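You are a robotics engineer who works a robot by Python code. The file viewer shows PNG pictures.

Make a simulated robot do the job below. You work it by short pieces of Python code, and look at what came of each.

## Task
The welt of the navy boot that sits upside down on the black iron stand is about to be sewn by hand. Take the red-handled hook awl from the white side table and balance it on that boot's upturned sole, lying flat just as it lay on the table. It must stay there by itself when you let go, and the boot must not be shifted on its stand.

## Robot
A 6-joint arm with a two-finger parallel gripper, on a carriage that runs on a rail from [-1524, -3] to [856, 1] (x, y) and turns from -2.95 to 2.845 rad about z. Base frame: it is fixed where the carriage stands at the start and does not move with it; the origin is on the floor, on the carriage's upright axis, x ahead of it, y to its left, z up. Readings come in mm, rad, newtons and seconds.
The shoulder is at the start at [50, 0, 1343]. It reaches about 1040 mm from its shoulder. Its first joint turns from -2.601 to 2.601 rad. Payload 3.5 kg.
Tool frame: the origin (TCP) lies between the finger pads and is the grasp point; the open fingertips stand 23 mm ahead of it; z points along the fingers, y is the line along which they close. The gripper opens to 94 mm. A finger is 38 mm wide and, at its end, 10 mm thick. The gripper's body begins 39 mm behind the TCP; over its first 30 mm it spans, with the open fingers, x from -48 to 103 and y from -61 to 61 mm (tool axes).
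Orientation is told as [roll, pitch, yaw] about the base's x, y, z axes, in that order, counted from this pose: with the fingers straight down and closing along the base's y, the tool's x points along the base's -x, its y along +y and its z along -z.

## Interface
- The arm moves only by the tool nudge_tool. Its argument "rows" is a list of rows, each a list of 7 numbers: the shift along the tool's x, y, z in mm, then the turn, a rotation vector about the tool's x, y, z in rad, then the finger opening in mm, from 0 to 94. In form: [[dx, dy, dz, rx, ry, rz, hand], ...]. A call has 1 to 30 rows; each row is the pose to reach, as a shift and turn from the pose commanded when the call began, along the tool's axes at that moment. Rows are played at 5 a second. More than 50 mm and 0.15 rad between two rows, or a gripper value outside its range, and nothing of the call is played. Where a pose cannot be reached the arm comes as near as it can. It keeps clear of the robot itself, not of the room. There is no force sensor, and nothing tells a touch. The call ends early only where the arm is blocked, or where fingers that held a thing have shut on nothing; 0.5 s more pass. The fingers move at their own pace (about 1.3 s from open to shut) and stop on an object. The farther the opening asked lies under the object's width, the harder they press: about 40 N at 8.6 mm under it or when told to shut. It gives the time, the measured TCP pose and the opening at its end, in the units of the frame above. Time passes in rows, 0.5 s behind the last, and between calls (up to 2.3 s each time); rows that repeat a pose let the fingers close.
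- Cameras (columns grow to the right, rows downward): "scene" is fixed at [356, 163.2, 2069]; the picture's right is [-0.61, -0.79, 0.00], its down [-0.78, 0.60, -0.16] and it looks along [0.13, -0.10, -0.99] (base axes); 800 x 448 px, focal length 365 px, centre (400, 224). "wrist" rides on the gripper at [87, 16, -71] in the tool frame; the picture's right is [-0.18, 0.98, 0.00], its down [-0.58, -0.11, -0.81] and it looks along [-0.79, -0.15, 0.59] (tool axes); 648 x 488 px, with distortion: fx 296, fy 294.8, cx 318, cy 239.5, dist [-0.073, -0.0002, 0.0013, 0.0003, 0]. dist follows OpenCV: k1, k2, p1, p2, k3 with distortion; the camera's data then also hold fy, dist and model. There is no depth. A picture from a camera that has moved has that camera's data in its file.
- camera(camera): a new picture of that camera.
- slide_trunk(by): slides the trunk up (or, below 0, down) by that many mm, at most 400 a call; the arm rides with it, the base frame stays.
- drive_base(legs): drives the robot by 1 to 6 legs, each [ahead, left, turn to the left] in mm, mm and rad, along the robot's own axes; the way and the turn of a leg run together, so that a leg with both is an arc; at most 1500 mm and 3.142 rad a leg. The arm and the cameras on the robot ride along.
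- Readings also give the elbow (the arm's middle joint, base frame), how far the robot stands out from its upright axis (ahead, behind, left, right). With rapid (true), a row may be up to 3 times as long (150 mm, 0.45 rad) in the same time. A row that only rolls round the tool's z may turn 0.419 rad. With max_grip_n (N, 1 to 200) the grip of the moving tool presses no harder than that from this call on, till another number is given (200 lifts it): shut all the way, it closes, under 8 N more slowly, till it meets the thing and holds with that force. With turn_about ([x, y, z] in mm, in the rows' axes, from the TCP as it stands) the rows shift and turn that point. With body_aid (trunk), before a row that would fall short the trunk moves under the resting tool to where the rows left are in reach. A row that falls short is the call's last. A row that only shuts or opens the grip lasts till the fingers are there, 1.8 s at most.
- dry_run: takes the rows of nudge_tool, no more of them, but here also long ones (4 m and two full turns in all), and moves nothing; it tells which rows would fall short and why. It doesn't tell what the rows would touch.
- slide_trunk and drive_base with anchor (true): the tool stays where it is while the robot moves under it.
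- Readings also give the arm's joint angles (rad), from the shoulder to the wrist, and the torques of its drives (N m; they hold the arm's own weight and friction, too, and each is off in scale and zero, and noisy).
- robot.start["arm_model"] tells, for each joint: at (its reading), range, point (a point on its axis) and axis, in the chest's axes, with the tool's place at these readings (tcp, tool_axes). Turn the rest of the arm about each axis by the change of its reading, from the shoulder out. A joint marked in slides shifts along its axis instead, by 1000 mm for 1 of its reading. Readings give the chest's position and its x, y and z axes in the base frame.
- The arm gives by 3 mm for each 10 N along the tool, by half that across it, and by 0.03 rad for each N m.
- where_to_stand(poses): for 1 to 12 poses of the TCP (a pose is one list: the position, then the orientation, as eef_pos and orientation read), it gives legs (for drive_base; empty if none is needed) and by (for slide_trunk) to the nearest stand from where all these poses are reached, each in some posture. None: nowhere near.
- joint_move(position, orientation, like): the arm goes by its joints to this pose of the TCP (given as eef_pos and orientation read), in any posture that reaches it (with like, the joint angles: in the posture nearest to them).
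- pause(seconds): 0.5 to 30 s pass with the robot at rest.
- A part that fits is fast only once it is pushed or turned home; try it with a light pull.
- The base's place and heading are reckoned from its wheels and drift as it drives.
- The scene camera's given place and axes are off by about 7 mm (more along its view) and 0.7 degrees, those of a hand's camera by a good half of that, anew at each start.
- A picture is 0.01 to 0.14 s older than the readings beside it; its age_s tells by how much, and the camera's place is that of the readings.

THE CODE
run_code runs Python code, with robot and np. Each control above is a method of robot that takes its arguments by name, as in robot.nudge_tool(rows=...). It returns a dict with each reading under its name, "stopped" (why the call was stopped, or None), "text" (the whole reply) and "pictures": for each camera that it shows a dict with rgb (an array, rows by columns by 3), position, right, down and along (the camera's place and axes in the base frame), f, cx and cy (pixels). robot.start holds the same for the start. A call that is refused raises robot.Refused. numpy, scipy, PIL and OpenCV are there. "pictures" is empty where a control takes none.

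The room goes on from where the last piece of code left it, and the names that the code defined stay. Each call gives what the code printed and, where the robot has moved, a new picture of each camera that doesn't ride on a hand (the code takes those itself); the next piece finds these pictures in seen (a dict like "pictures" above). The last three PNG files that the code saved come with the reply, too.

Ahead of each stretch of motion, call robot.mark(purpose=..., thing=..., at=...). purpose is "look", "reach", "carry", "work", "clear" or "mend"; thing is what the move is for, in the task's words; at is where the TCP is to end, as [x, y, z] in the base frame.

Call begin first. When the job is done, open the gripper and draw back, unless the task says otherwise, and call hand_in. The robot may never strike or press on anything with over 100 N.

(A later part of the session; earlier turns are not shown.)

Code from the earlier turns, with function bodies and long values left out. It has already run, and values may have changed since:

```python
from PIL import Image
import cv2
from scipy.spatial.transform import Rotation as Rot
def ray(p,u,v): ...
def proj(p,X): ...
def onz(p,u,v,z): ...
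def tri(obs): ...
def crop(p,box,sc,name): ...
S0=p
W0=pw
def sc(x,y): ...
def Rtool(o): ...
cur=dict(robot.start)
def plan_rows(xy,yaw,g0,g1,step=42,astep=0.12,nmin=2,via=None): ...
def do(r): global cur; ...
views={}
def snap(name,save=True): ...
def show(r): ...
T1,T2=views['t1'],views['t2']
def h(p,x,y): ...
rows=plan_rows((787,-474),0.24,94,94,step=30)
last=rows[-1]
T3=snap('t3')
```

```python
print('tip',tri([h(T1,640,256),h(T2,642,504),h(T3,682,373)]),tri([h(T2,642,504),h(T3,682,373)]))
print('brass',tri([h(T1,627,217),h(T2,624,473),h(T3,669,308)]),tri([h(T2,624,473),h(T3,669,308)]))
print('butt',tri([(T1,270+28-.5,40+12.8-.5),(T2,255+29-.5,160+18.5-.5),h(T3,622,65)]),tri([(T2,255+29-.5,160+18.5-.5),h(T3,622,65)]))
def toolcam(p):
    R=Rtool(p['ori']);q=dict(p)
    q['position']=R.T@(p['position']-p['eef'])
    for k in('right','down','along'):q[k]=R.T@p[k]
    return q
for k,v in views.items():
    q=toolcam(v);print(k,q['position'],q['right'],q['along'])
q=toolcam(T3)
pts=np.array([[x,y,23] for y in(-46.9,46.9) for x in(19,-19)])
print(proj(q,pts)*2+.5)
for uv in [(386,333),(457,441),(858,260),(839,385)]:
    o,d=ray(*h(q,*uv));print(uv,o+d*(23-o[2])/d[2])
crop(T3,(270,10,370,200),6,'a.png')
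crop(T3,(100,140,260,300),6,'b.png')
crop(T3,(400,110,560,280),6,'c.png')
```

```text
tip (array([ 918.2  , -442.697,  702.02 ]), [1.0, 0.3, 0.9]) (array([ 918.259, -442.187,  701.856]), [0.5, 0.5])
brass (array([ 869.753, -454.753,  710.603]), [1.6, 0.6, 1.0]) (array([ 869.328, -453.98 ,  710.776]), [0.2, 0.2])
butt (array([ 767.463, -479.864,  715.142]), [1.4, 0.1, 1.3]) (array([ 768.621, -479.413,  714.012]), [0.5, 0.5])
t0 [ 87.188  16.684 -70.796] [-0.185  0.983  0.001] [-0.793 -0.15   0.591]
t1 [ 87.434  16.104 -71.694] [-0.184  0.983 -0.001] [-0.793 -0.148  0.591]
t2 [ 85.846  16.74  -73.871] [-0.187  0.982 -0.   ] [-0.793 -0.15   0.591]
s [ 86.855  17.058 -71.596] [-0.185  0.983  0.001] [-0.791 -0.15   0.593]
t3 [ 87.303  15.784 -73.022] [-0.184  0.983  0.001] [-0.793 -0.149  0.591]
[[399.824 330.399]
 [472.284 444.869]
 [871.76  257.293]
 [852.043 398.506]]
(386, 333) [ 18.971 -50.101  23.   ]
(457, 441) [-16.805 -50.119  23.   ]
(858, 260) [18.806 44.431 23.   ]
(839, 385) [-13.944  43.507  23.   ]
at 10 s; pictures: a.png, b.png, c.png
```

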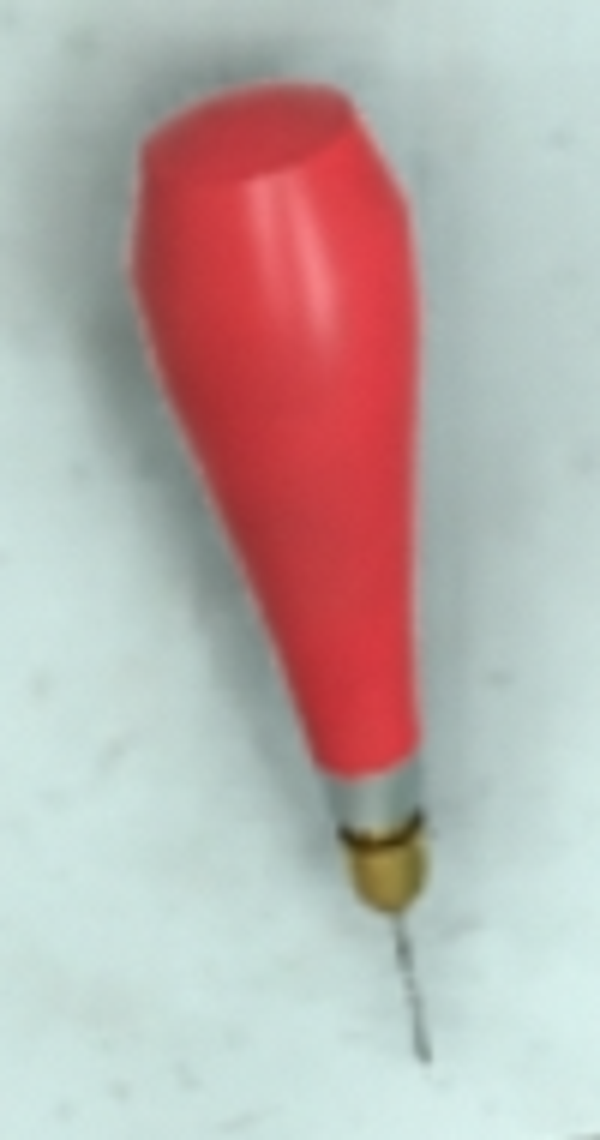

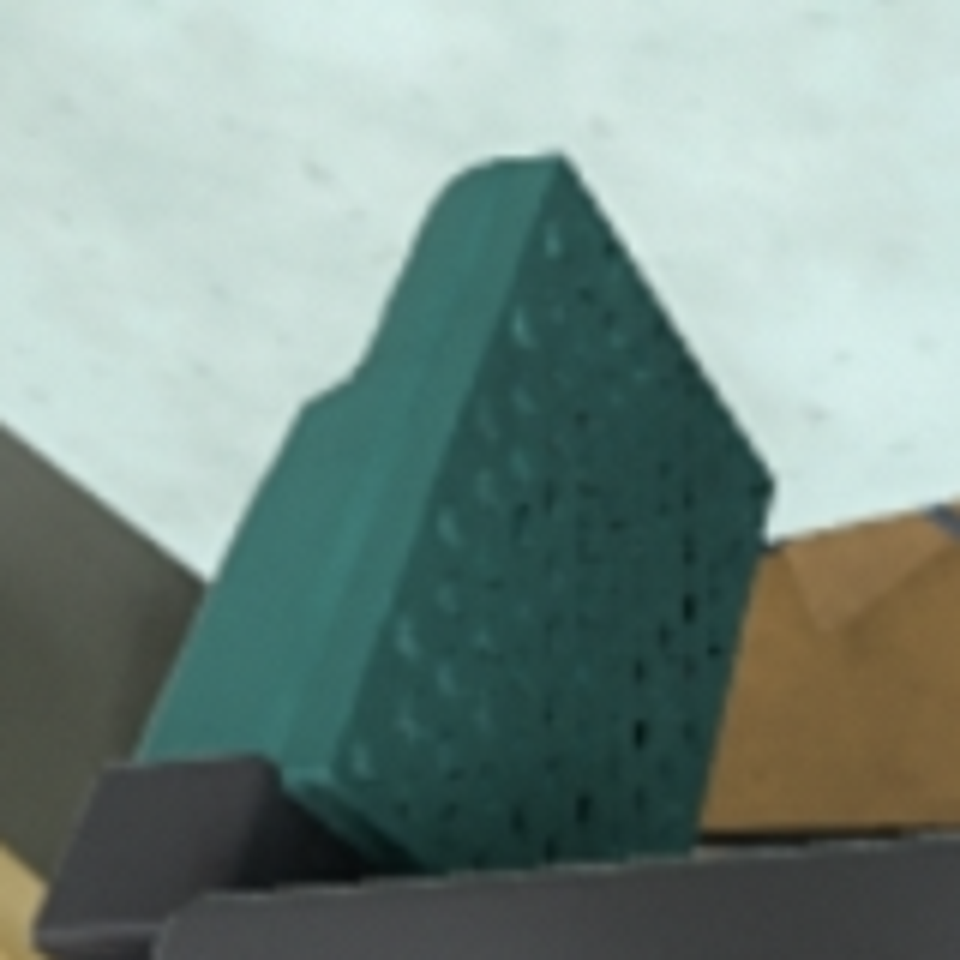

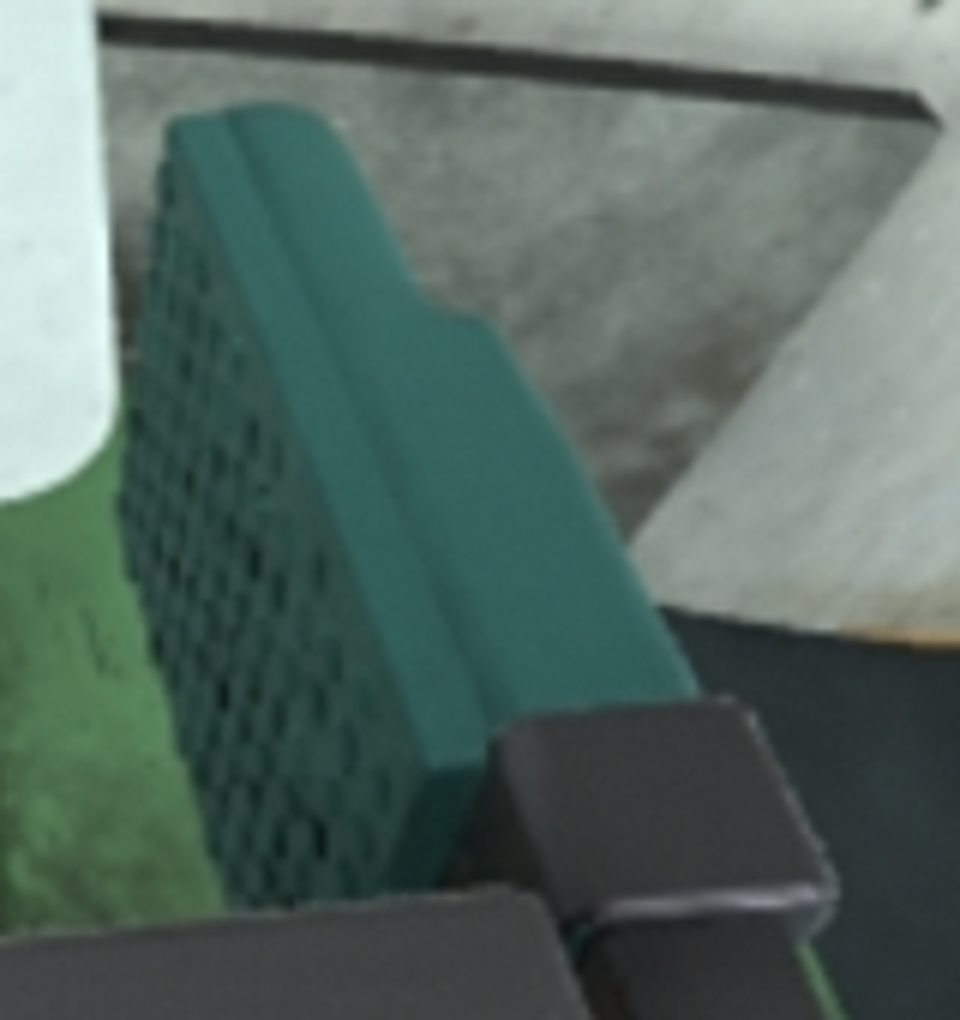

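```python
def ortho(p,xs,ys,z,yaw=0,org=(0,0)):
    X,Y=np.meshgrid(xs,ys);c,s_=np.cos(yaw),np.sin(yaw)
    Z=np.broadcast_to(z,X.shape)
    P=np.stack([org[0]+c*X.ravel()-s_*Y.ravel(),org[1]+s_*X.ravel()+c*Y.ravel(),Z.ravel()],1)
    uv=fproj(p,P).reshape(*X.shape,2).astype(np.float32)
    return cv2.remap(p['rgb'],uv[...,0],uv[...,1],cv2.INTER_CUBIC)
def fproj(p,X):
    X=np.atleast_2d(X)-p['position'];z=X@p['along'];x=X@p['right']/z;y=X@p['down']/z
    if 'dist' in p:
        k1,k2,p1,p2,k3=p['dist'];r2=x*x+y*y;k=1+k1*r2+k2*r2*r2
        x,y=x*k+2*p1*x*y+p2*(r2+2*x*x),y*k+p1*(r2+2*y*y)+2*p2*x*y
    return np.stack([p['cx']+p['f']*x,p['cy']+p.get('fy',p['f'])*y],1)
def hp(im,a=1,b=6):
    g=cv2.cvtColor(im,cv2.COLOR_RGB2GRAY).astype(np.float32)
    return cv2.GaussianBlur(g,(0,0),a)-cv2.GaussianBlur(g,(0,0),b)
xs=np.arange(775,850,.5);ys=np.arange(-560,-505,.5)
for z in range(690,711,2):
    a=hp(ortho(T2,xs,ys,z),2,10);b=hp(ortho(T3,xs,ys,z),2,10)
    m=cv2.matchTemplate(a,b[12:-12,12:-12],cv2.TM_CCOEFF_NORMED);_,mx,_,l=cv2.minMaxLoc(m)
    print(z,round(mx,2),(np.array(l)-12)*.5)
# handle profile
A=np.array([768.6,-479.4,714.5]);B=np.array([869.3,-454,709]);ax=(B-A)/np.linalg.norm(B-A)
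def redmask(p):
    r=p['rgb'].astype(float);return (r[...,0]-r[...,1])
for p_ in (T3,T1):
    rm=redmask(p_).astype(np.float32);out=[]
    for s_ in range(0,90,5):
        t=np.arange(-25,25,.1);P=A+ax*s_+np.outer(t,[-np.sin(.245),np.cos(.245),0])
        uv=fproj(p_,P).astype(np.float32);v=cv2.remap(rm,uv[None,:,0],uv[None,:,1],cv2.INTER_LINEAR)[0]
        i=np.where(v>55)[0]
        if len(i): out.append((s_,round(t[i[-1]]-t[i[0]],1),round((t[i[-1]]+t[i[0]])/2,1)))
    print(np.array(out).T)
```

```text
690 0.83 [ 4.  -2.5]
692 0.83 [ 3.  -2.5]
694 0.83 [ 2. -2.]
696 0.84 [ 0.5 -1.5]
698 0.8 [-0.5 -1. ]
700 0.67 [-2.  0.]
702 0.52 [-3.  1.]
704 0.39 [-4.  2.]
706 0.31 [-5.   2.5]
708 0.25 [-6.   1.5]
710 0.22 [-6.   1.5]
[[ 0.   5.  10.  15.  20.  25.  30.  35.  40.  45.  50.  55.  60.  65.  70.  75.  80.  85. ]
 [23.3 27.1 30.7 31.8 31.7 31.  29.4 27.8 26.2 24.5 23.  21.5 20.  18.7 17.8 16.8 16.1 13.8]
 [ 0.8  0.9  1.   0.6  0.6  0.4  0.4  0.4  0.3  0.4  0.4  0.4  0.3  0.3  0.2  0.2  0.3  0. ]]
[[ 0.   5.  10.  15.  20.  25.  30.  35.  40.  45.  50.  55.  60.  65.  70.  75.  80.  85. ]
 [24.2 28.5 31.5 32.3 32.1 30.9 29.2 27.5 26.  24.6 23.2 21.6 20.5 19.3 17.7 16.6 15.9 10.2]
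 [-1.6 -1.4 -1.6 -1.8 -1.9 -1.9 -2.  -2.1 -2.  -2.  -2.  -2.  -2.  -1.9 -1.9 -2.1 -2.  -2.7]]
at 10 s; pictures: none, as the robot has not moved
```

```python
robot.mark(purpose='reach',thing='red-handled hook awl',at=[787,-473,730])
do(robot.slide_trunk(by=-131))
T4=snap('t4')
print(T4['eef'],T4['ori'],T4['position'])
crop(T4,(240,110,400,290),6,'a.png')
```

```text
time: 11.3
eef_pos: [786.8, -472.7, 730.0]
orientation: [0.001, -0.005, 0.238]
finger_gap: 93.8
joint angles: [0.616, 0.0, 0.211, 0.206, 0.003, -1.567, -0.855]
joint torques: [0.22, -0.14, -0.17, -0.14, 0.0, -0.02, 0.0]
elbow: [703.3, -414.1, 903.9]
trunk travel left (down, up): [-427.0, 543.0]
robot x, y, heading: [69.4, 3.3, 0.0]
stands out: [997.0, 1804.0, 240.0, 536.0]
chest position: [69.5, 0.7, 901.3]
chest axes: [[1.0, -0.0019, -0.0001], [0.0019, 1.0, 0.0001], [0.0001, -0.0001, 1.0]]
[ 786.8 -472.7  730. ] [ 0.001 -0.005  0.238] [ 699.2 -477.9  800.8]
at 11 s; pictures: scene, t4.png, a.png
```

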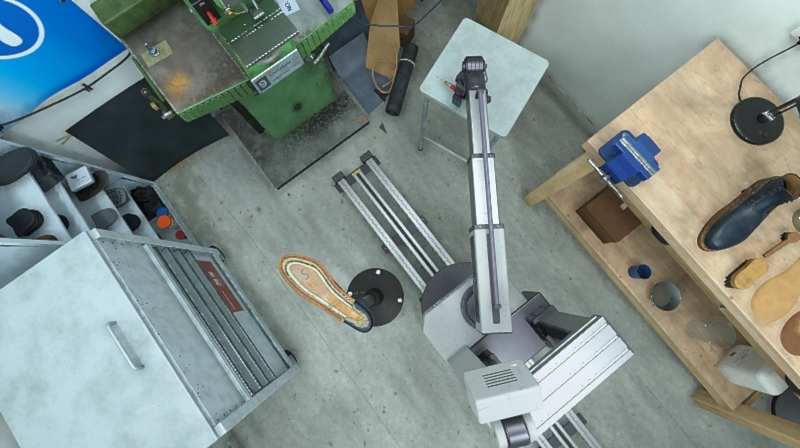

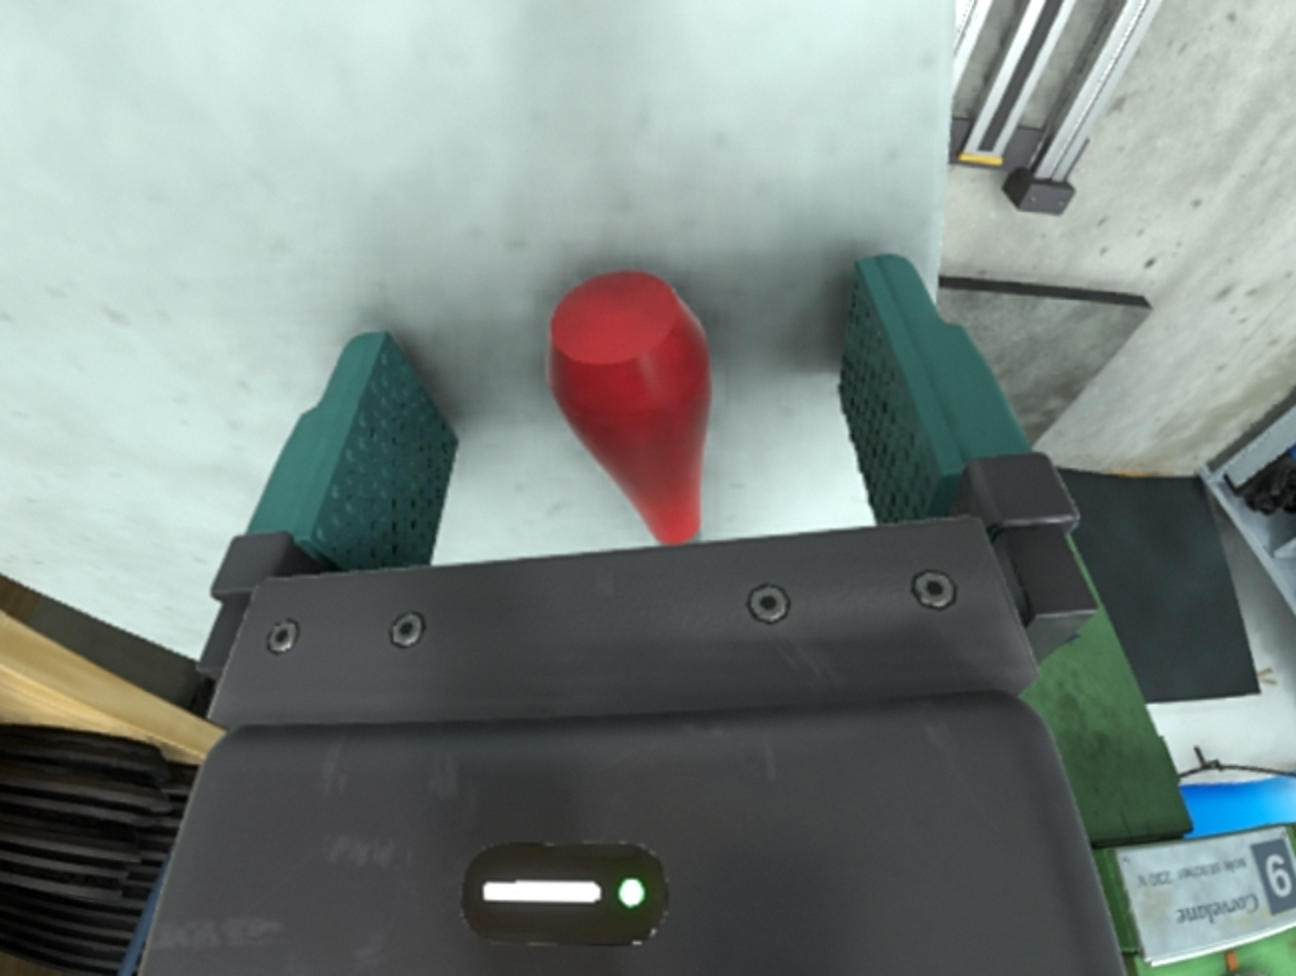

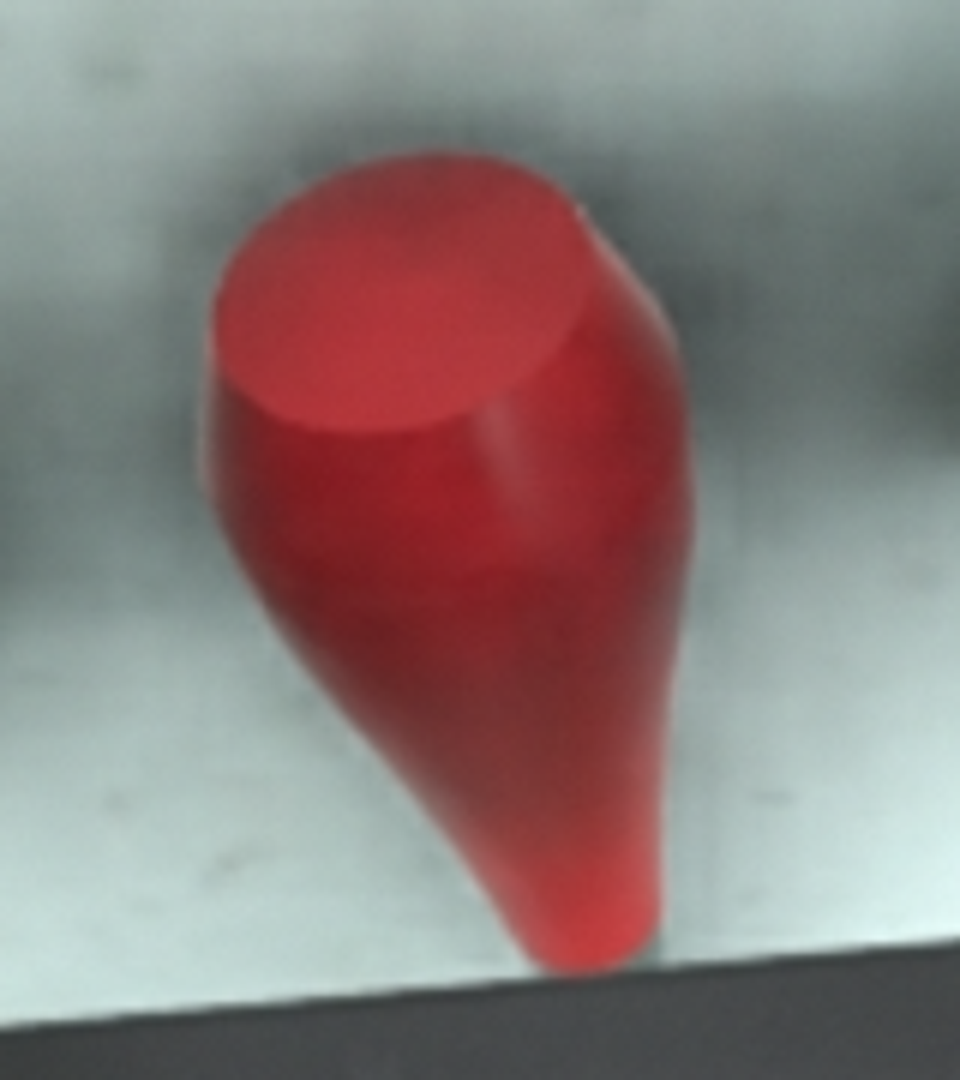

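```python
print('butt',tri([(T2,255+29-.5,160+18.5-.5),h(T3,622,65),(T4,240+404/6-.5,110+295/6-.5)]),tri([h(T3,622,65),(T4,240+404/6-.5,110+295/6-.5)]))
xs=np.arange(720,860,.2);ys=np.arange(-530,-430,.2)
Image.fromarray(np.clip((np.vstack([ortho(v,xs,ys,699) for v in (T3,T4)]).astype(float)-100)*1.8,0,255).astype(np.uint8)).save('a.png')
for (x0,x1,y0,y1) in [(795,850,-508,-490),(755,800,-600,-550)]:
  xs=np.arange(x0,x1,.25);ys=np.arange(y0,y1,.25)
  for z in range(694,705,2):
    a=hp(ortho(T4,xs,ys,z),3,12);b=hp(ortho(T3,xs,ys,z),3,12)
    m=cv2.matchTemplate(a,b[16:-16,16:-16],cv2.TM_CCOEFF_NORMED);_,mx,_,l=cv2.minMaxLoc(m)
    print(z,round(mx,2),(np.array(l)-16)*.25)
# butt face outline on the plane s=0
q=toolcam(T4)
for tilt in (0,.1):
  n=np.array([np.cos(tilt),0,-np.sin(tilt)]);c=np.array([19.5,0,15]);out=[]
  for uv in [(215,330),(240,255),(330,175),(440,152),(540,175),(592,250),(560,340),(470,412),(360,433),(260,405)]:
    o,d=ray(q,240+uv[0]/6-.5,110+uv[1]/6-.5);out.append(o+d*((c-o)@n)/(d@n))
  print(np.array(out).T)
```

```text
butt (array([ 768.409, -479.029,  714.361]), [0.9, 0.3, 0.7]) (array([ 768.849, -478.603,  713.796]), [0.3, 0.3])
694 0.57 [4. 4.]
696 0.59 [4. 4.]
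698 0.6 [2.75 4.  ]
700 0.6 [0.75 4.  ]
702 0.59 [-1.25  4.  ]
704 0.57 [-3.  4.]
694 0.19 [0.75 0.  ]
696 0.35 [-0.25  1.25]
698 0.64 [-1.    2.25]
700 0.89 [-2.   3.5]
702 0.82 [-3.  4.]
704 0.49 [-4.  4.]
[[ 19.5    19.5    19.5    19.5    19.5    19.5    19.5    19.5    19.5    19.5  ]
 [-12.89  -11.915  -6.399   0.948   7.437  10.397   8.227   2.988  -3.319  -9.447]
 [ 14.703  21.857  28.961  29.524  25.262  16.871   9.036   3.986   3.531   7.161]]
[[ 19.474  20.103  20.717  20.765  20.399  19.666  18.966  18.508  18.466  18.797]
 [-12.901 -11.665  -5.995   1.228   7.549  10.41    8.167   2.799  -3.614  -9.713]
 [ 14.737  21.013  27.128  27.607  23.958  16.651   9.68    5.108   4.693   7.99 ]]
at 11 s; pictures: a.png
```

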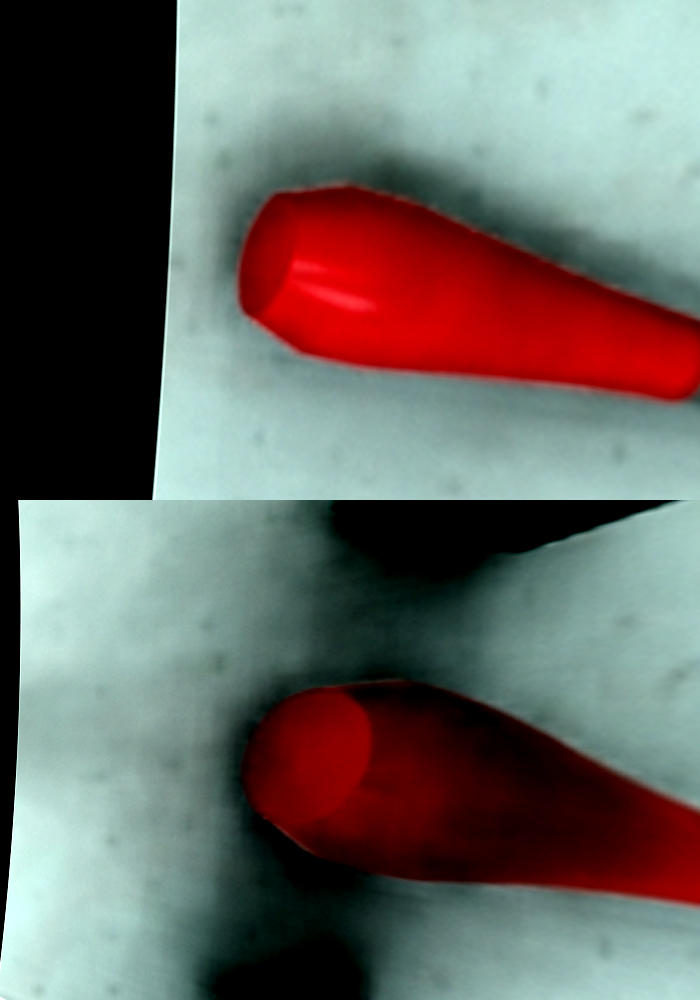

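```python
from scipy.optimize import least_squares
from scipy.sparse import lil_matrix
def gmask():
    m=np.full((488,648),255,np.uint8)
    poly=np.array([(120,976),(190,650),(205,560),(335,325),(395,320),(470,440),(445,555),(860,515),(825,390),(850,245),(915,245),(1060,440),(1110,610),(1065,700),(1135,976)])//2
    cv2.fillPoly(m,[poly.astype(np.int32)],0);return m
sift=cv2.SIFT_create(contrastThreshold=0.012)
def feats(p,m):
    g=cv2.cvtColor(p['rgb'],cv2.COLOR_RGB2GRAY);k,d=sift.detectAndCompute(g,m)
    return np.array([x.pt for x in k])-.25,d
def camR(p): 
    M=np.stack([p['right'],p['down'],p['along']],1);u,_,vt=np.linalg.svd(M);return u@vt
def norm(p,uv):
    K=np.array([[p['f'],0,p['cx']],[0,p.get('fy',p['f']),p['cy']],[0,0,1]])
    x=cv2.undistortPointsIter(np.array(uv,float).reshape(-1,1,2),K,np.array(p.get('dist',np.zeros(5))),None,None,(3,50,1e-9))[:,0]
    x=np.c_[x,np.ones(len(x))];return x/np.linalg.norm(x,axis=1)[:,None]
def epi(Ra,ta,Rb,tb,xa,xb):
    a=xa@Ra.T;b=xb@Rb.T;t=tb-ta;t=t/np.linalg.norm(t)
    na=np.cross(t,a);nb=np.cross(t,b)
    return 296*(na*b).sum(1)/np.sqrt((na**2).sum(1)+(nb**2).sum(1))
names=['s','t0','t1','t2','t3','t4'];F={n:feats(views[n],gmask()) for n in names}
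def match(a,b,th=6):
    m=cv2.BFMatcher().knnMatch(F[a][1],F[b][1],k=2);m=[x for x,y in m if x.distance<.72*y.distance]
    if len(m)<3: return None
    xa=norm(views[a],F[a][0][[x.queryIdx for x in m]]);xb=norm(views[b],F[b][0][[x.trainIdx for x in m]])
    e=epi(camR(views[a]),views[a]['position'],camR(views[b]),views[b]['position'],xa,xb);ok=abs(e)<th
    return (a,b,xa[ok],xb[ok])
pairs=[match(a,b) for i,a in enumerate(names) for b in names[i+1:]];pairs=[x for x in pairs if x]
print([(a,b,len(x)) for a,b,x,_ in pairs])
qs=[toolcam(views[n]) for n in names];qp=np.mean([q['position'] for q in qs],0);qR=camR(qs[0]);print(qp)
fing=np.array([[19,-46.9,23],[-19,-46.9,23],[19,46.9,23]]);fuv=np.array([(100+560/6-.5,140+152/6-.5),(100+775/6-.5,140+485/6-.5),(400+170/6-.5,110+120/6-.5)])
fx_=norm(T3,fuv)
def poses(x,names):
    out={}
    for i,n in enumerate(names):
        v=views[n];d=x[6+6*i:12+6*i]
        out[n]=(Rot.from_rotvec(d[3:]*1e-3).as_matrix()@camR(v)@Rot.from_rotvec(x[3:6]*1e-3).as_matrix(),v['position']+d[:3]+Rtool(v['ori'])@x[:3])
    return out
def res(x,names,pairs):
    P=poses(x,names);r=[]
    for a,b,xa,xb in pairs:
        e=epi(*P[a],*P[b],xa,xb)/.35;r.append(np.sign(e)*np.sqrt(2*np.log1p(e*e/2)))
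    c=(fing-(np.array([87,16.3,-71.4])+x[:3]))@(qR@Rot.from_rotvec(x[3:6]*1e-3).as_matrix());c/=np.linalg.norm(c,axis=1)[:,None]
    r.append(((c-fx_)*296/1.5).ravel())
    r.append(x[:3]/3);r.append(x[3:6]/6);r.append(x[6:]/np.tile([.8,.8,.8,1.3,1.3,1.3],len(names)))
    return np.concatenate(r)
sol=least_squares(res,np.zeros(6+6*len(names)),args=(names,pairs));print(sol.x.reshape(-1,6))
P=poses(sol.x,names);print([round(float(np.median(abs(epi(*P[a],*P[b],xa,xb)))),2) for a,b,xa,xb in pairs if len(xa)])
def fixed(P):
    V={}
    for n,(R,t) in P.items():
        q=dict(views[n]);q['position']=t;q['right'],q['down'],q['along']=R.T;V[n]=q
    return V
V=fixed(P)
print('butt',tri([(V['t2'],255+29-.5,160+18.5-.5),h(V['t3'],622,65),(V['t4'],240+404/6-.5,110+285/6-.5)]))
print('tip',tri([h(V['t1'],640,256),h(V['t2'],642,504),h(V['t3'],682,373)]))
print('brass',tri([h(V['t1'],627,217),h(V['t2'],624,473),h(V['t3'],669,308)]))
for (n1,n2,x0,x1,y0,y1) in [('t2','t3',775,850,-560,-505),('t4','t3',755,800,-600,-550)]:
  xs=np.arange(x0,x1,.25);ys=np.arange(y0,y1,.25)
  for z in range(692,705,2):
    a=hp(ortho(V[n1],xs,ys,z),3,12);b=hp(ortho(V[n2],xs,ys,z),3,12)
    m=cv2.matchTemplate(a,b[16:-16,16:-16],cv2.TM_CCOEFF_NORMED);_,mx,_,l=cv2.minMaxLoc(m)
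    print(n1,z,round(mx,2),(np.array(l)-16)*.25)
print(V['t4']['position'])
```

```text
[('s', 't0', 409), ('s', 't1', 166), ('s', 't2', 130), ('s', 't3', 65), ('s', 't4', 40), ('t0', 't1', 199), ('t0', 't2', 155), ('t0', 't3', 69), ('t0', 't4', 55), ('t1', 't2', 193), ('t1', 't3', 164), ('t1', 't4', 91), ('t2', 't3', 244), ('t2', 't4', 185), ('t3', 't4', 217)]
[ 86.771  16.34  -72.032]
[[ 0.262  1.407 -1.661 -3.952 10.188 -2.32 ]
 [ 0.695 -0.063 -0.345  0.352 -1.142 -0.018]
 [-0.152  0.145  0.656  1.014  0.359 -0.702]
 [-0.335  0.143  0.329 -0.46   0.188 -0.57 ]
 [ 0.131  0.064 -0.617 -0.504  0.702  1.673]
 [-0.184 -0.025  0.003 -0.579 -0.349 -0.563]
 [-0.155 -0.265 -0.026  0.372 -0.125  0.491]]
[0.08, 0.08, 0.11, 0.1, 0.1, 0.08, 0.11, 0.1, 0.11, 0.11, 0.13, 0.09, 0.07, 0.11, 0.1]
butt (array([ 769.429, -475.976,  714.397]), [0.7, 0.2, 0.6])
tip (array([ 922.035, -436.792,  701.224]), [0.3, 0.5, 0.4])
brass (array([ 872.972, -449.501,  709.848]), [0.9, 0.9, 0.8])
t2 692 0.54 [4.   0.25]
t2 694 0.39 [2.75 0.75]
t2 696 0.31 [1.75 0.75]
t2 698 0.27 [0.75 0.75]
t2 700 0.23 [-0.25  1.25]
t2 702 0.19 [-1.5   1.75]
t2 704 0.15 [-2.5   2.25]
t4 692 0.17 [-4.  4.]
t4 694 0.13 [-4.  4.]
t4 696 0.11 [0.5 0. ]
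t4 698 0.18 [-0.75  1.  ]
t4 700 0.27 [-1.75  2.  ]
t4 702 0.4 [-2.5  3.5]
t4 704 0.55 [-3.5  4. ]
[ 698.45  -476.862  802.435]
at 11 s; pictures: none, as the robot has not moved
```

```python
robot.mark(purpose='reach',thing='red-handled hook awl',at=[787,-473,730])
do(robot.nudge_tool(rows=[[0,0,0,0,0,0,0]],max_grip_n=25))
T5=snap('t5')
crop(T5,(240,110,400,290),6,'a.png')
```

```text
time: 14.2
eef_pos: [788.2, -473.2, 729.9]
orientation: [0.001, -0.003, 0.24]
finger_gap: 31.5
joint angles: [0.616, 0.0, 0.211, 0.206, 0.003, -1.567, -0.855]
joint torques: [0.18, -0.12, -0.04, -0.39, 0.02, 0.0, 0.0]
elbow: [705.0, -417.4, 902.7]
joints allow a turn about the tool's z of: [3.84, -2.094]
trunk travel left (down, up): [-427.0, 543.0]
robot x, y, heading: [69.4, 3.3, 0.0]
stands out: [997.0, 1804.0, 240.0, 525.0]
chest position: [70.5, 0.2, 903.1]
chest axes: [[1.0, -0.0019, 0.0], [0.0019, 1.0, 0.0], [0.0, 0.0, 1.0]]
at 14 s; pictures: scene, t5.png, a.png
```

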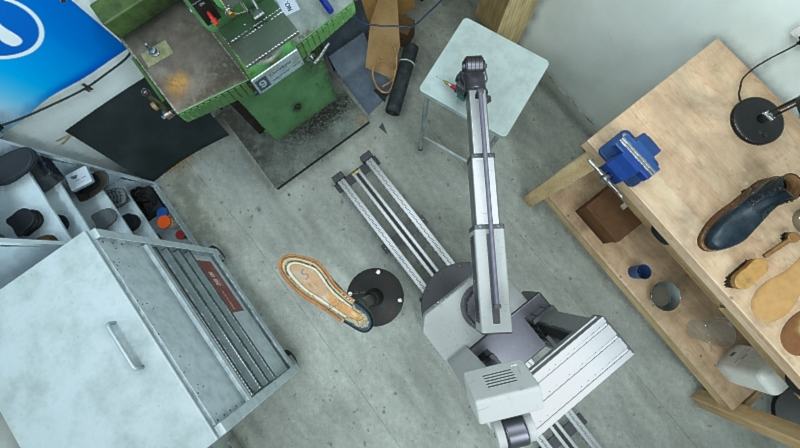

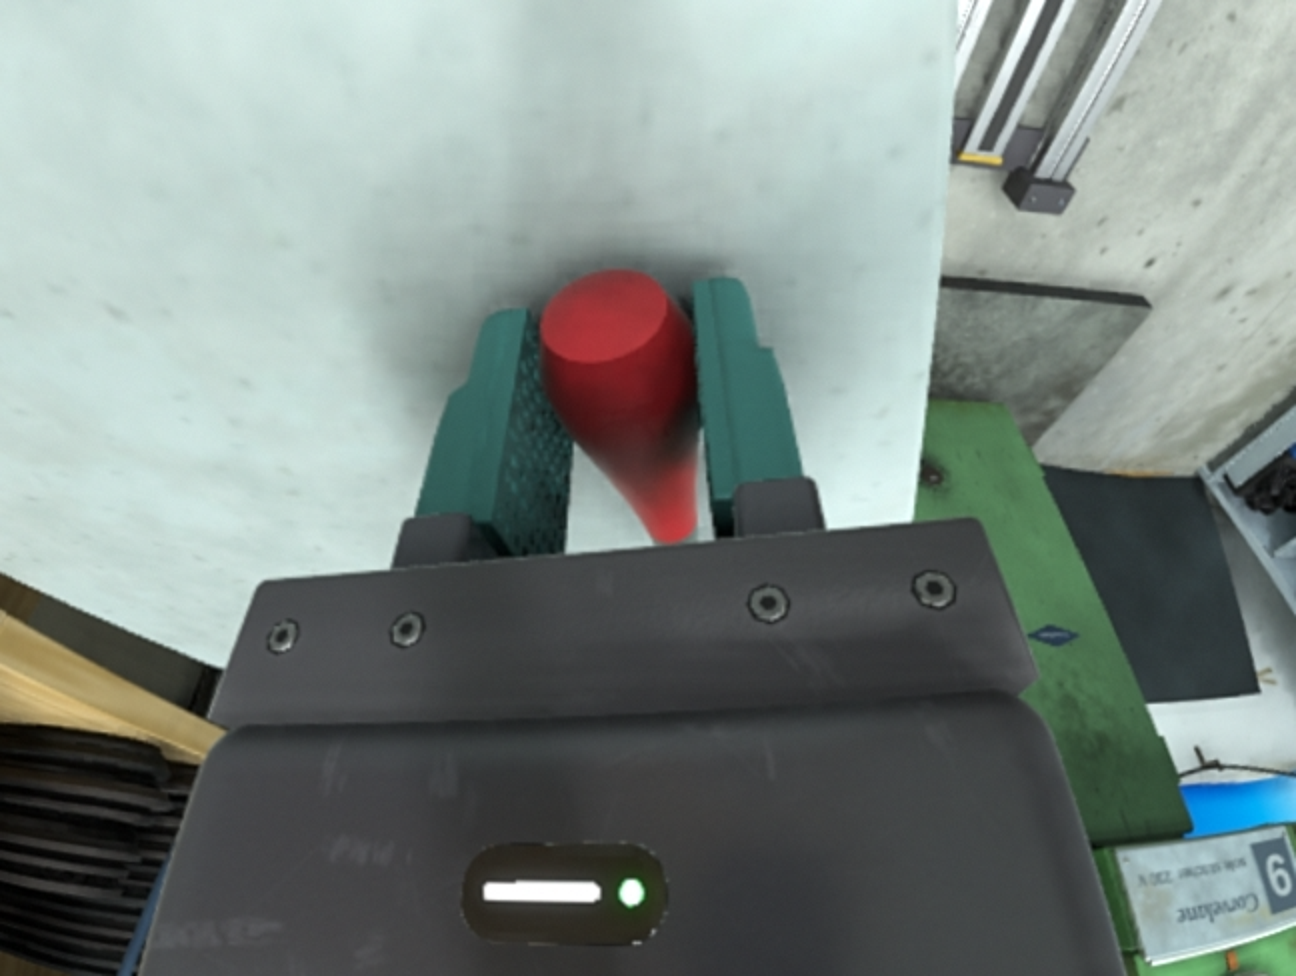

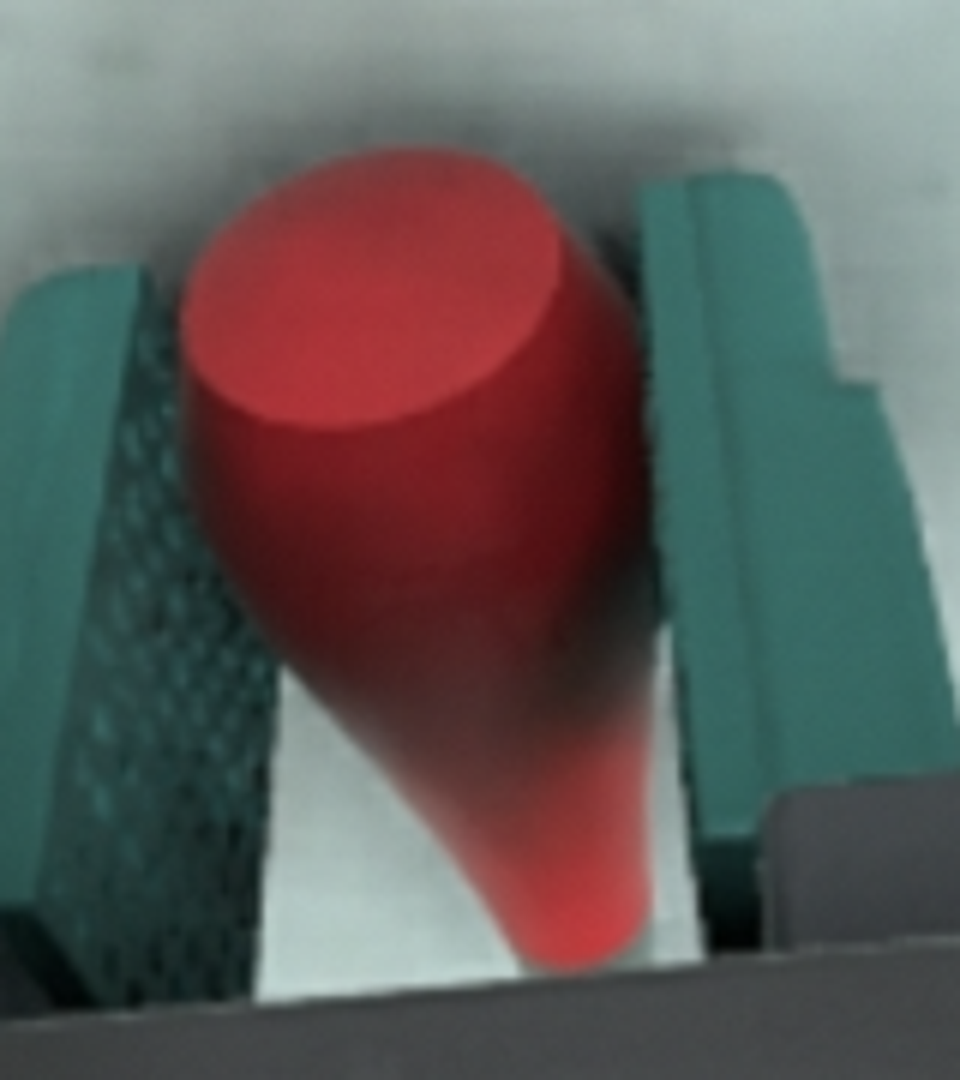

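```python
robot.mark(purpose='carry',thing='red-handled hook awl',at=[787,-473,1210])
r=robot.slide_trunk(by=400)
if r['stopped'] is None and r['finger_gap']>25: r=robot.slide_trunk(by=80)
do(r)
T6=snap('t6')
rows=plan_rows((530,120),1.75,0,0,step=45,astep=0.13)
print(len(rows),robot.dry_run(rows=rows)['text'])
for dz in (-4,-3,-2,2,3,4):
    r=list(rows[-1]);r[2]=dz
    print(dz,robot.dry_run(rows=[r])['text'][:120])
```

```text
time: 20.6
eef_pos: [788.1, -472.9, 1210.0]
orientation: [0.001, -0.003, 0.24]
finger_gap: 31.5
joint angles: [0.614, 0.0, 0.211, 0.206, 0.003, -1.567, -0.855]
joint torques: [-0.07, -0.11, -0.03, -0.02, -0.01, -0.05, 0.02]
elbow: [708.0, -416.0, 1381.8]
trunk travel left (down, up): [-907.0, 63.0]
robot x, y, heading: [69.4, 3.3, 0.0]
stands out: [997.0, 1804.0, 240.0, 525.0]
chest position: [70.1, -0.2, 1382.3]
chest axes: [[1.0, -0.0019, -0.0001], [0.0019, 1.0, 0.0001], [0.0001, -0.0001, 1.0]]
23 would fall short: row 16 (row 16: the arm can't take that pose from this posture; short by 10.0 mm and 0.017 rad; another posture of the arm reaches the last pose; with body_aid the robot looks for a place from which the rows are in reach)
-4 would fall short: row 1 (row 1: the arm can't take that pose from this posture; short by 162.0 mm and 0.384 rad; no clea
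-3 would fall short: row 1 (row 1: the arm can't take that pose from this posture; short by 74.0 mm and 0.175 rad; no clear
-2 would fall short: row 1 (row 1: the arm can't take that pose from this posture; short by 25.0 mm and 0.052 rad; no clear
2 every row is in reach
3 would fall short: row 1 (row 1: the arm can't take that pose from this posture; short by 361.0 mm and 0.855 rad; no clea
4 would fall short: row 1 (row 1: the arm can't take that pose from this posture; short by 411.0 mm and 0.96 rad; no clear
at 21 s; pictures: scene, t6.png
```

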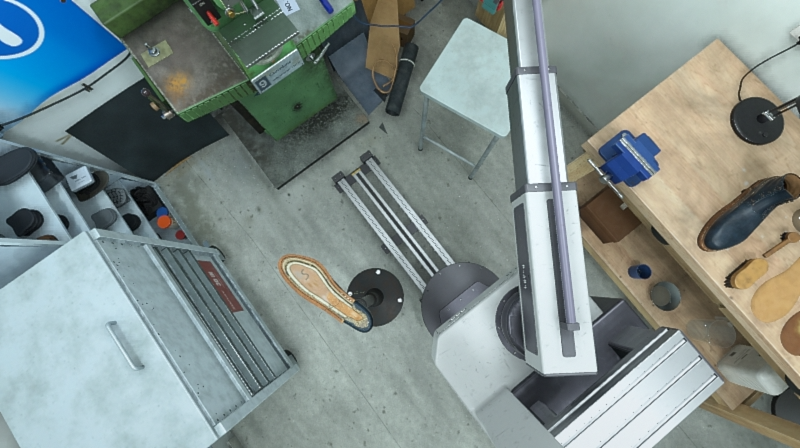

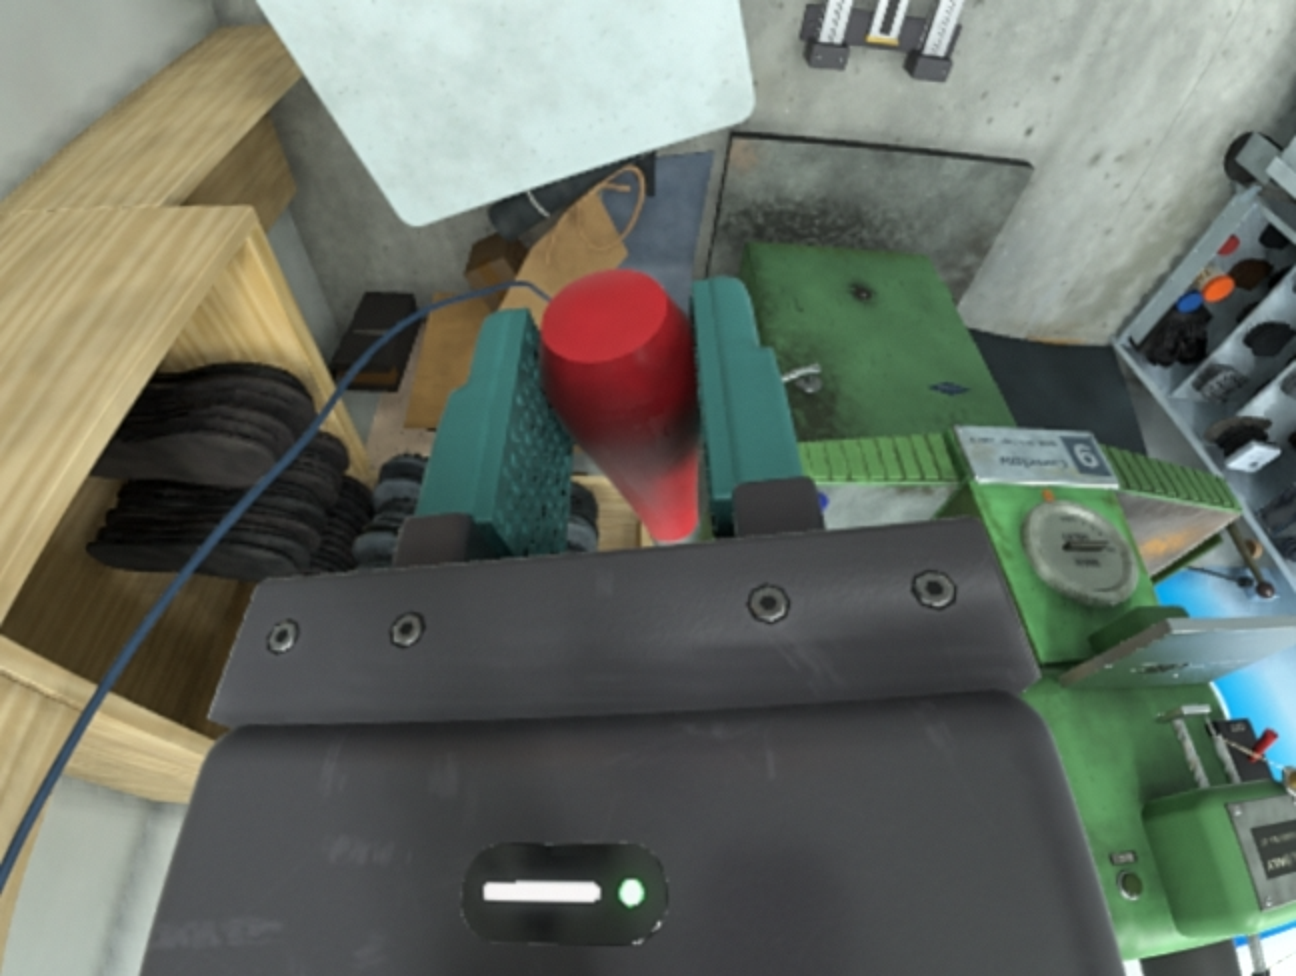

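```python
def ok(rows): return 'every row' in robot.dry_run(rows=rows)['text']
def zrange(dx,dy,mid,g=0):
    base=[[dx,dy,mid,0,0,0,g]]
    if not ok(base): return None
    out=[]
    for sg in(-1,1):
        lo,hi=0,8
        for _ in range(6):
            m=(lo+hi)/2
            if ok(base+[[dx,dy,mid+sg*m,0,0,0,g]]): lo=m
            else: hi=m
        out.append(mid+sg*lo)
    return out
for dx,dy,mid in [(0,0,0),(200,100,0),(0,300,1),(110,630,2),(-150,500,2)]:
    print(dx,dy,zrange(dx,dy,mid))
```

```text
0 0 [-2.875, 3.0]
200 100 [-3.75, 2.125]
0 300 [-3.375, 2.375]
110 630 [-2.0, 3.75]
-150 500 None
at 21 s; pictures: scene
```

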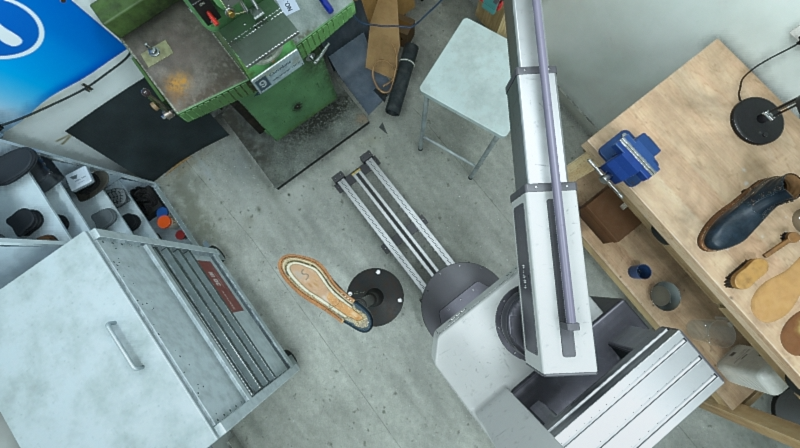

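```python
for xy,yaw,st,via in [((530,120),1.75,45,None),((530,120),1.75,40,None),((530,120),1.75,35,None),((550,140),1.85,45,None),((550,140),1.85,36,None),((560,150),1.9,45,(600,-200)),((560,150),1.9,36,(600,-200))]:
    rows=plan_rows(xy,yaw,0,0,step=st,astep=.13,via=via)
    print(xy,yaw,len(rows),robot.dry_run(rows=rows)['text'][:140])
```

```text
(530, 120) 1.75 23 would fall short: row 16 (row 16: the arm can't take that pose from this posture; short by 10.0 mm and 0.017 rad; another posture of the arm
(530, 120) 1.75 26 every row is in reach
(530, 120) 1.75 30 every row is in reach
(550, 140) 1.85 23 would fall short: row 16 (row 16: the arm can't take that pose from this posture; short by 10.0 mm and 0.017 rad; another posture of the arm
(550, 140) 1.85 29 every row is in reach
(560, 150) 1.9 24 would fall short: row 16 (row 16: the arm can't take that pose from this posture; short by 10.0 mm and 0.017 rad; another posture of the arm
(560, 150) 1.9 29 every row is in reach
at 21 s; pictures: scene
```

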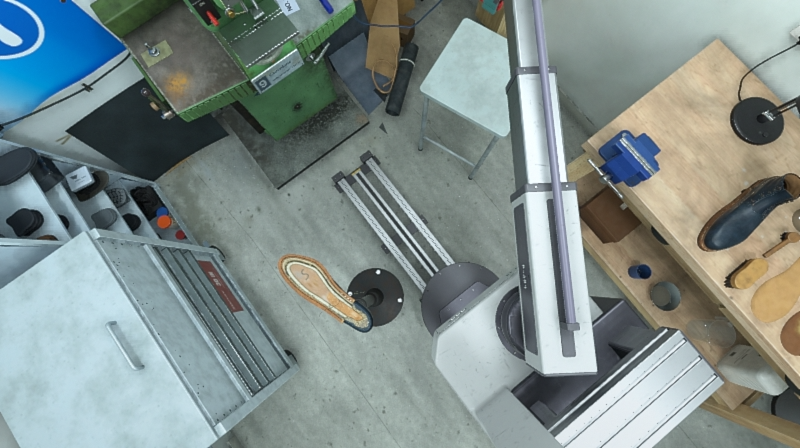

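```python
rows=plan_rows((550,140),1.85,0,0,step=36,astep=.13)
robot.mark(purpose='carry',thing='red-handled hook awl',at=[550,140,1210])
do(robot.nudge_tool(rows=rows))
B1=snap('b1')
```

```text
time: 26.7
eef_pos: [548.7, 140.7, 1210.3]
orientation: [0.001, 0.006, 1.846]
finger_gap: 31.5
joint angles: [-0.318, 0.0, 0.028, 0.023, -0.003, -1.573, -1.531]
joint torques: [0.55, -0.14, 0.17, 0.19, 0.05, -0.05, -0.03]
elbow: [453.3, 110.3, 1383.5]
joints allow a turn about the tool's z of: [4.538, -1.396]
trunk travel left (down, up): [-907.0, 63.0]
robot x, y, heading: [69.4, 3.3, 0.0]
stands out: [997.0, 1804.0, 241.0, 219.0]
chest position: [70.0, 0.1, 1382.4]
chest axes: [[1.0, -0.0019, -0.0001], [0.0019, 1.0, -0.0001], [0.0001, 0.0001, 1.0]]
at 27 s; pictures: scene, b1.png
```

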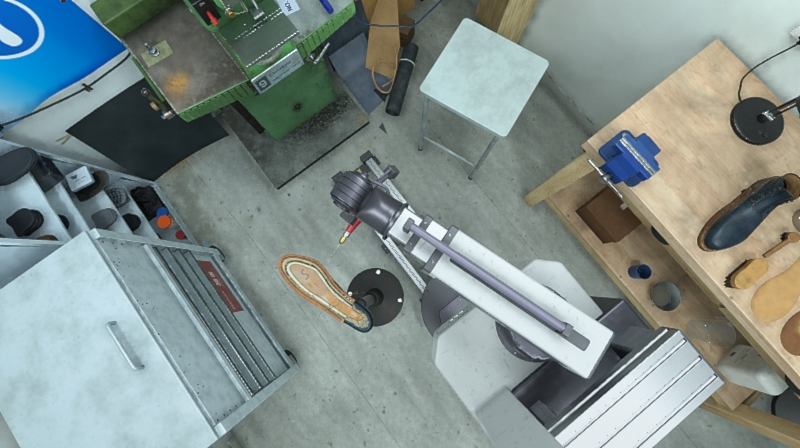

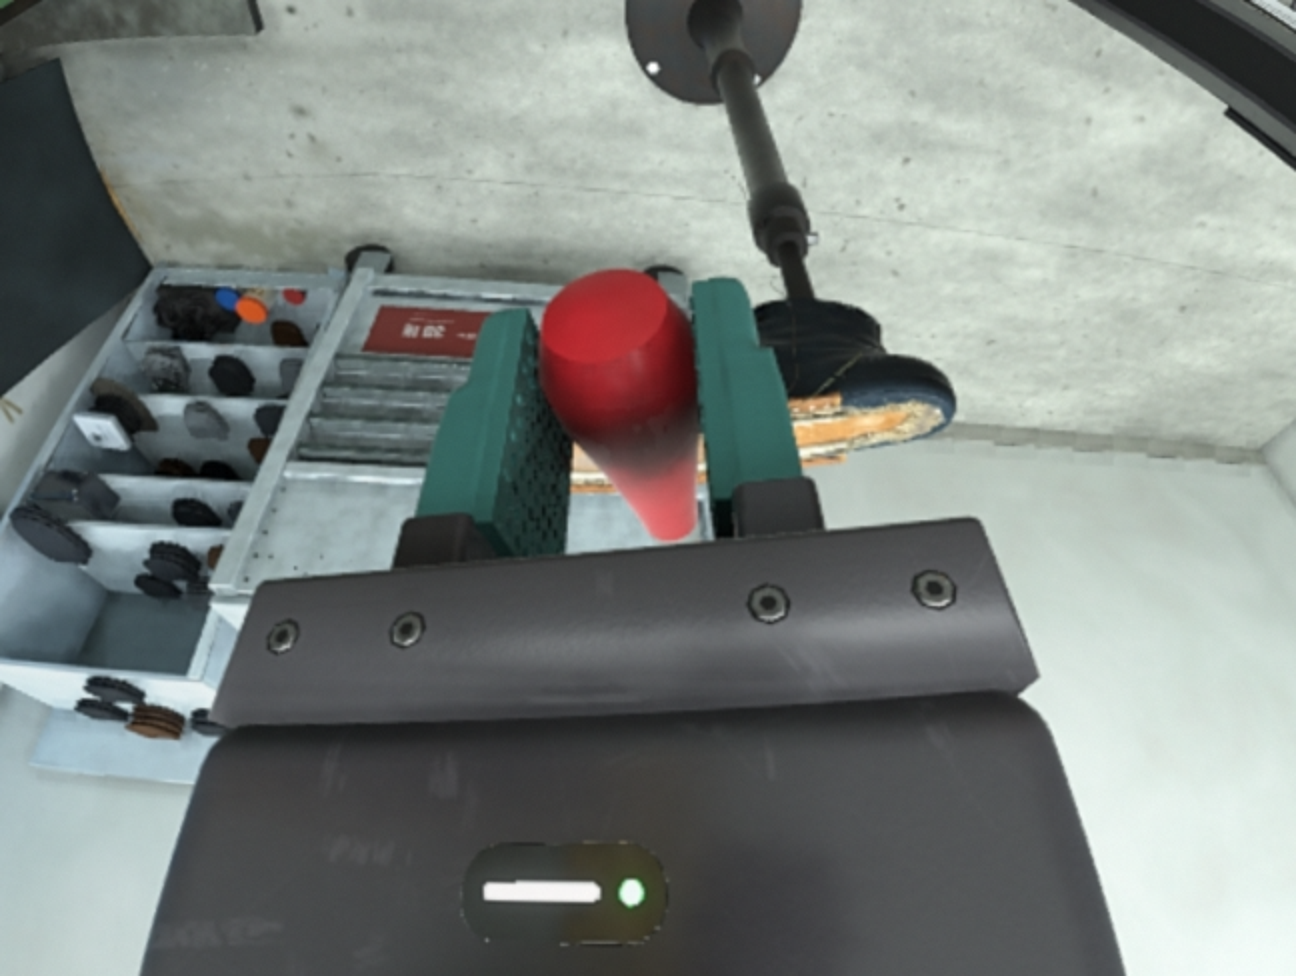

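```python
HE=sol.x[:6].copy()
def cal(p):
    q=dict(p);R=camR(p)@Rot.from_rotvec(HE[3:]*1e-3).as_matrix();q['position']=p['position']+Rtool(p['ori'])@HE[:3];q['right'],q['down'],q['along']=R.T;return q
def sb(x,y): return (S0,260+x/8-.5,230+y/8-.5)
b1=cal(B1)
print(tri([sb(763,560),h(b1,841,396)]),tri([sb(662,745),h(b1,846,461)]),tri([sb(815,708),h(b1,908,416)]))
print(tri([sb(945,338),h(b1,654,68)]),tri([sb(720,510),h(b1,654,68)]))
crop(B1,(270,130,490,260),5,'a.png')
S1=seen['scene'];crop(S1,(270,190,400,340),8,'b.png')
```

```text
(array([ 401.404,  292.27 , 1031.424]), [4.2, 4.2]) (array([ 372.33 ,  357.096, 1029.455]), [3.8, 3.8]) (array([ 349.498,  308.251, 1028.546]), [3.6, 3.6])
(array([480.156, 220.136, 689.641]), [42.2, 42.2]) (array([480.367, 402.576, 155.039]), [5.5, 5.5])
at 27 s; pictures: a.png, b.png
```

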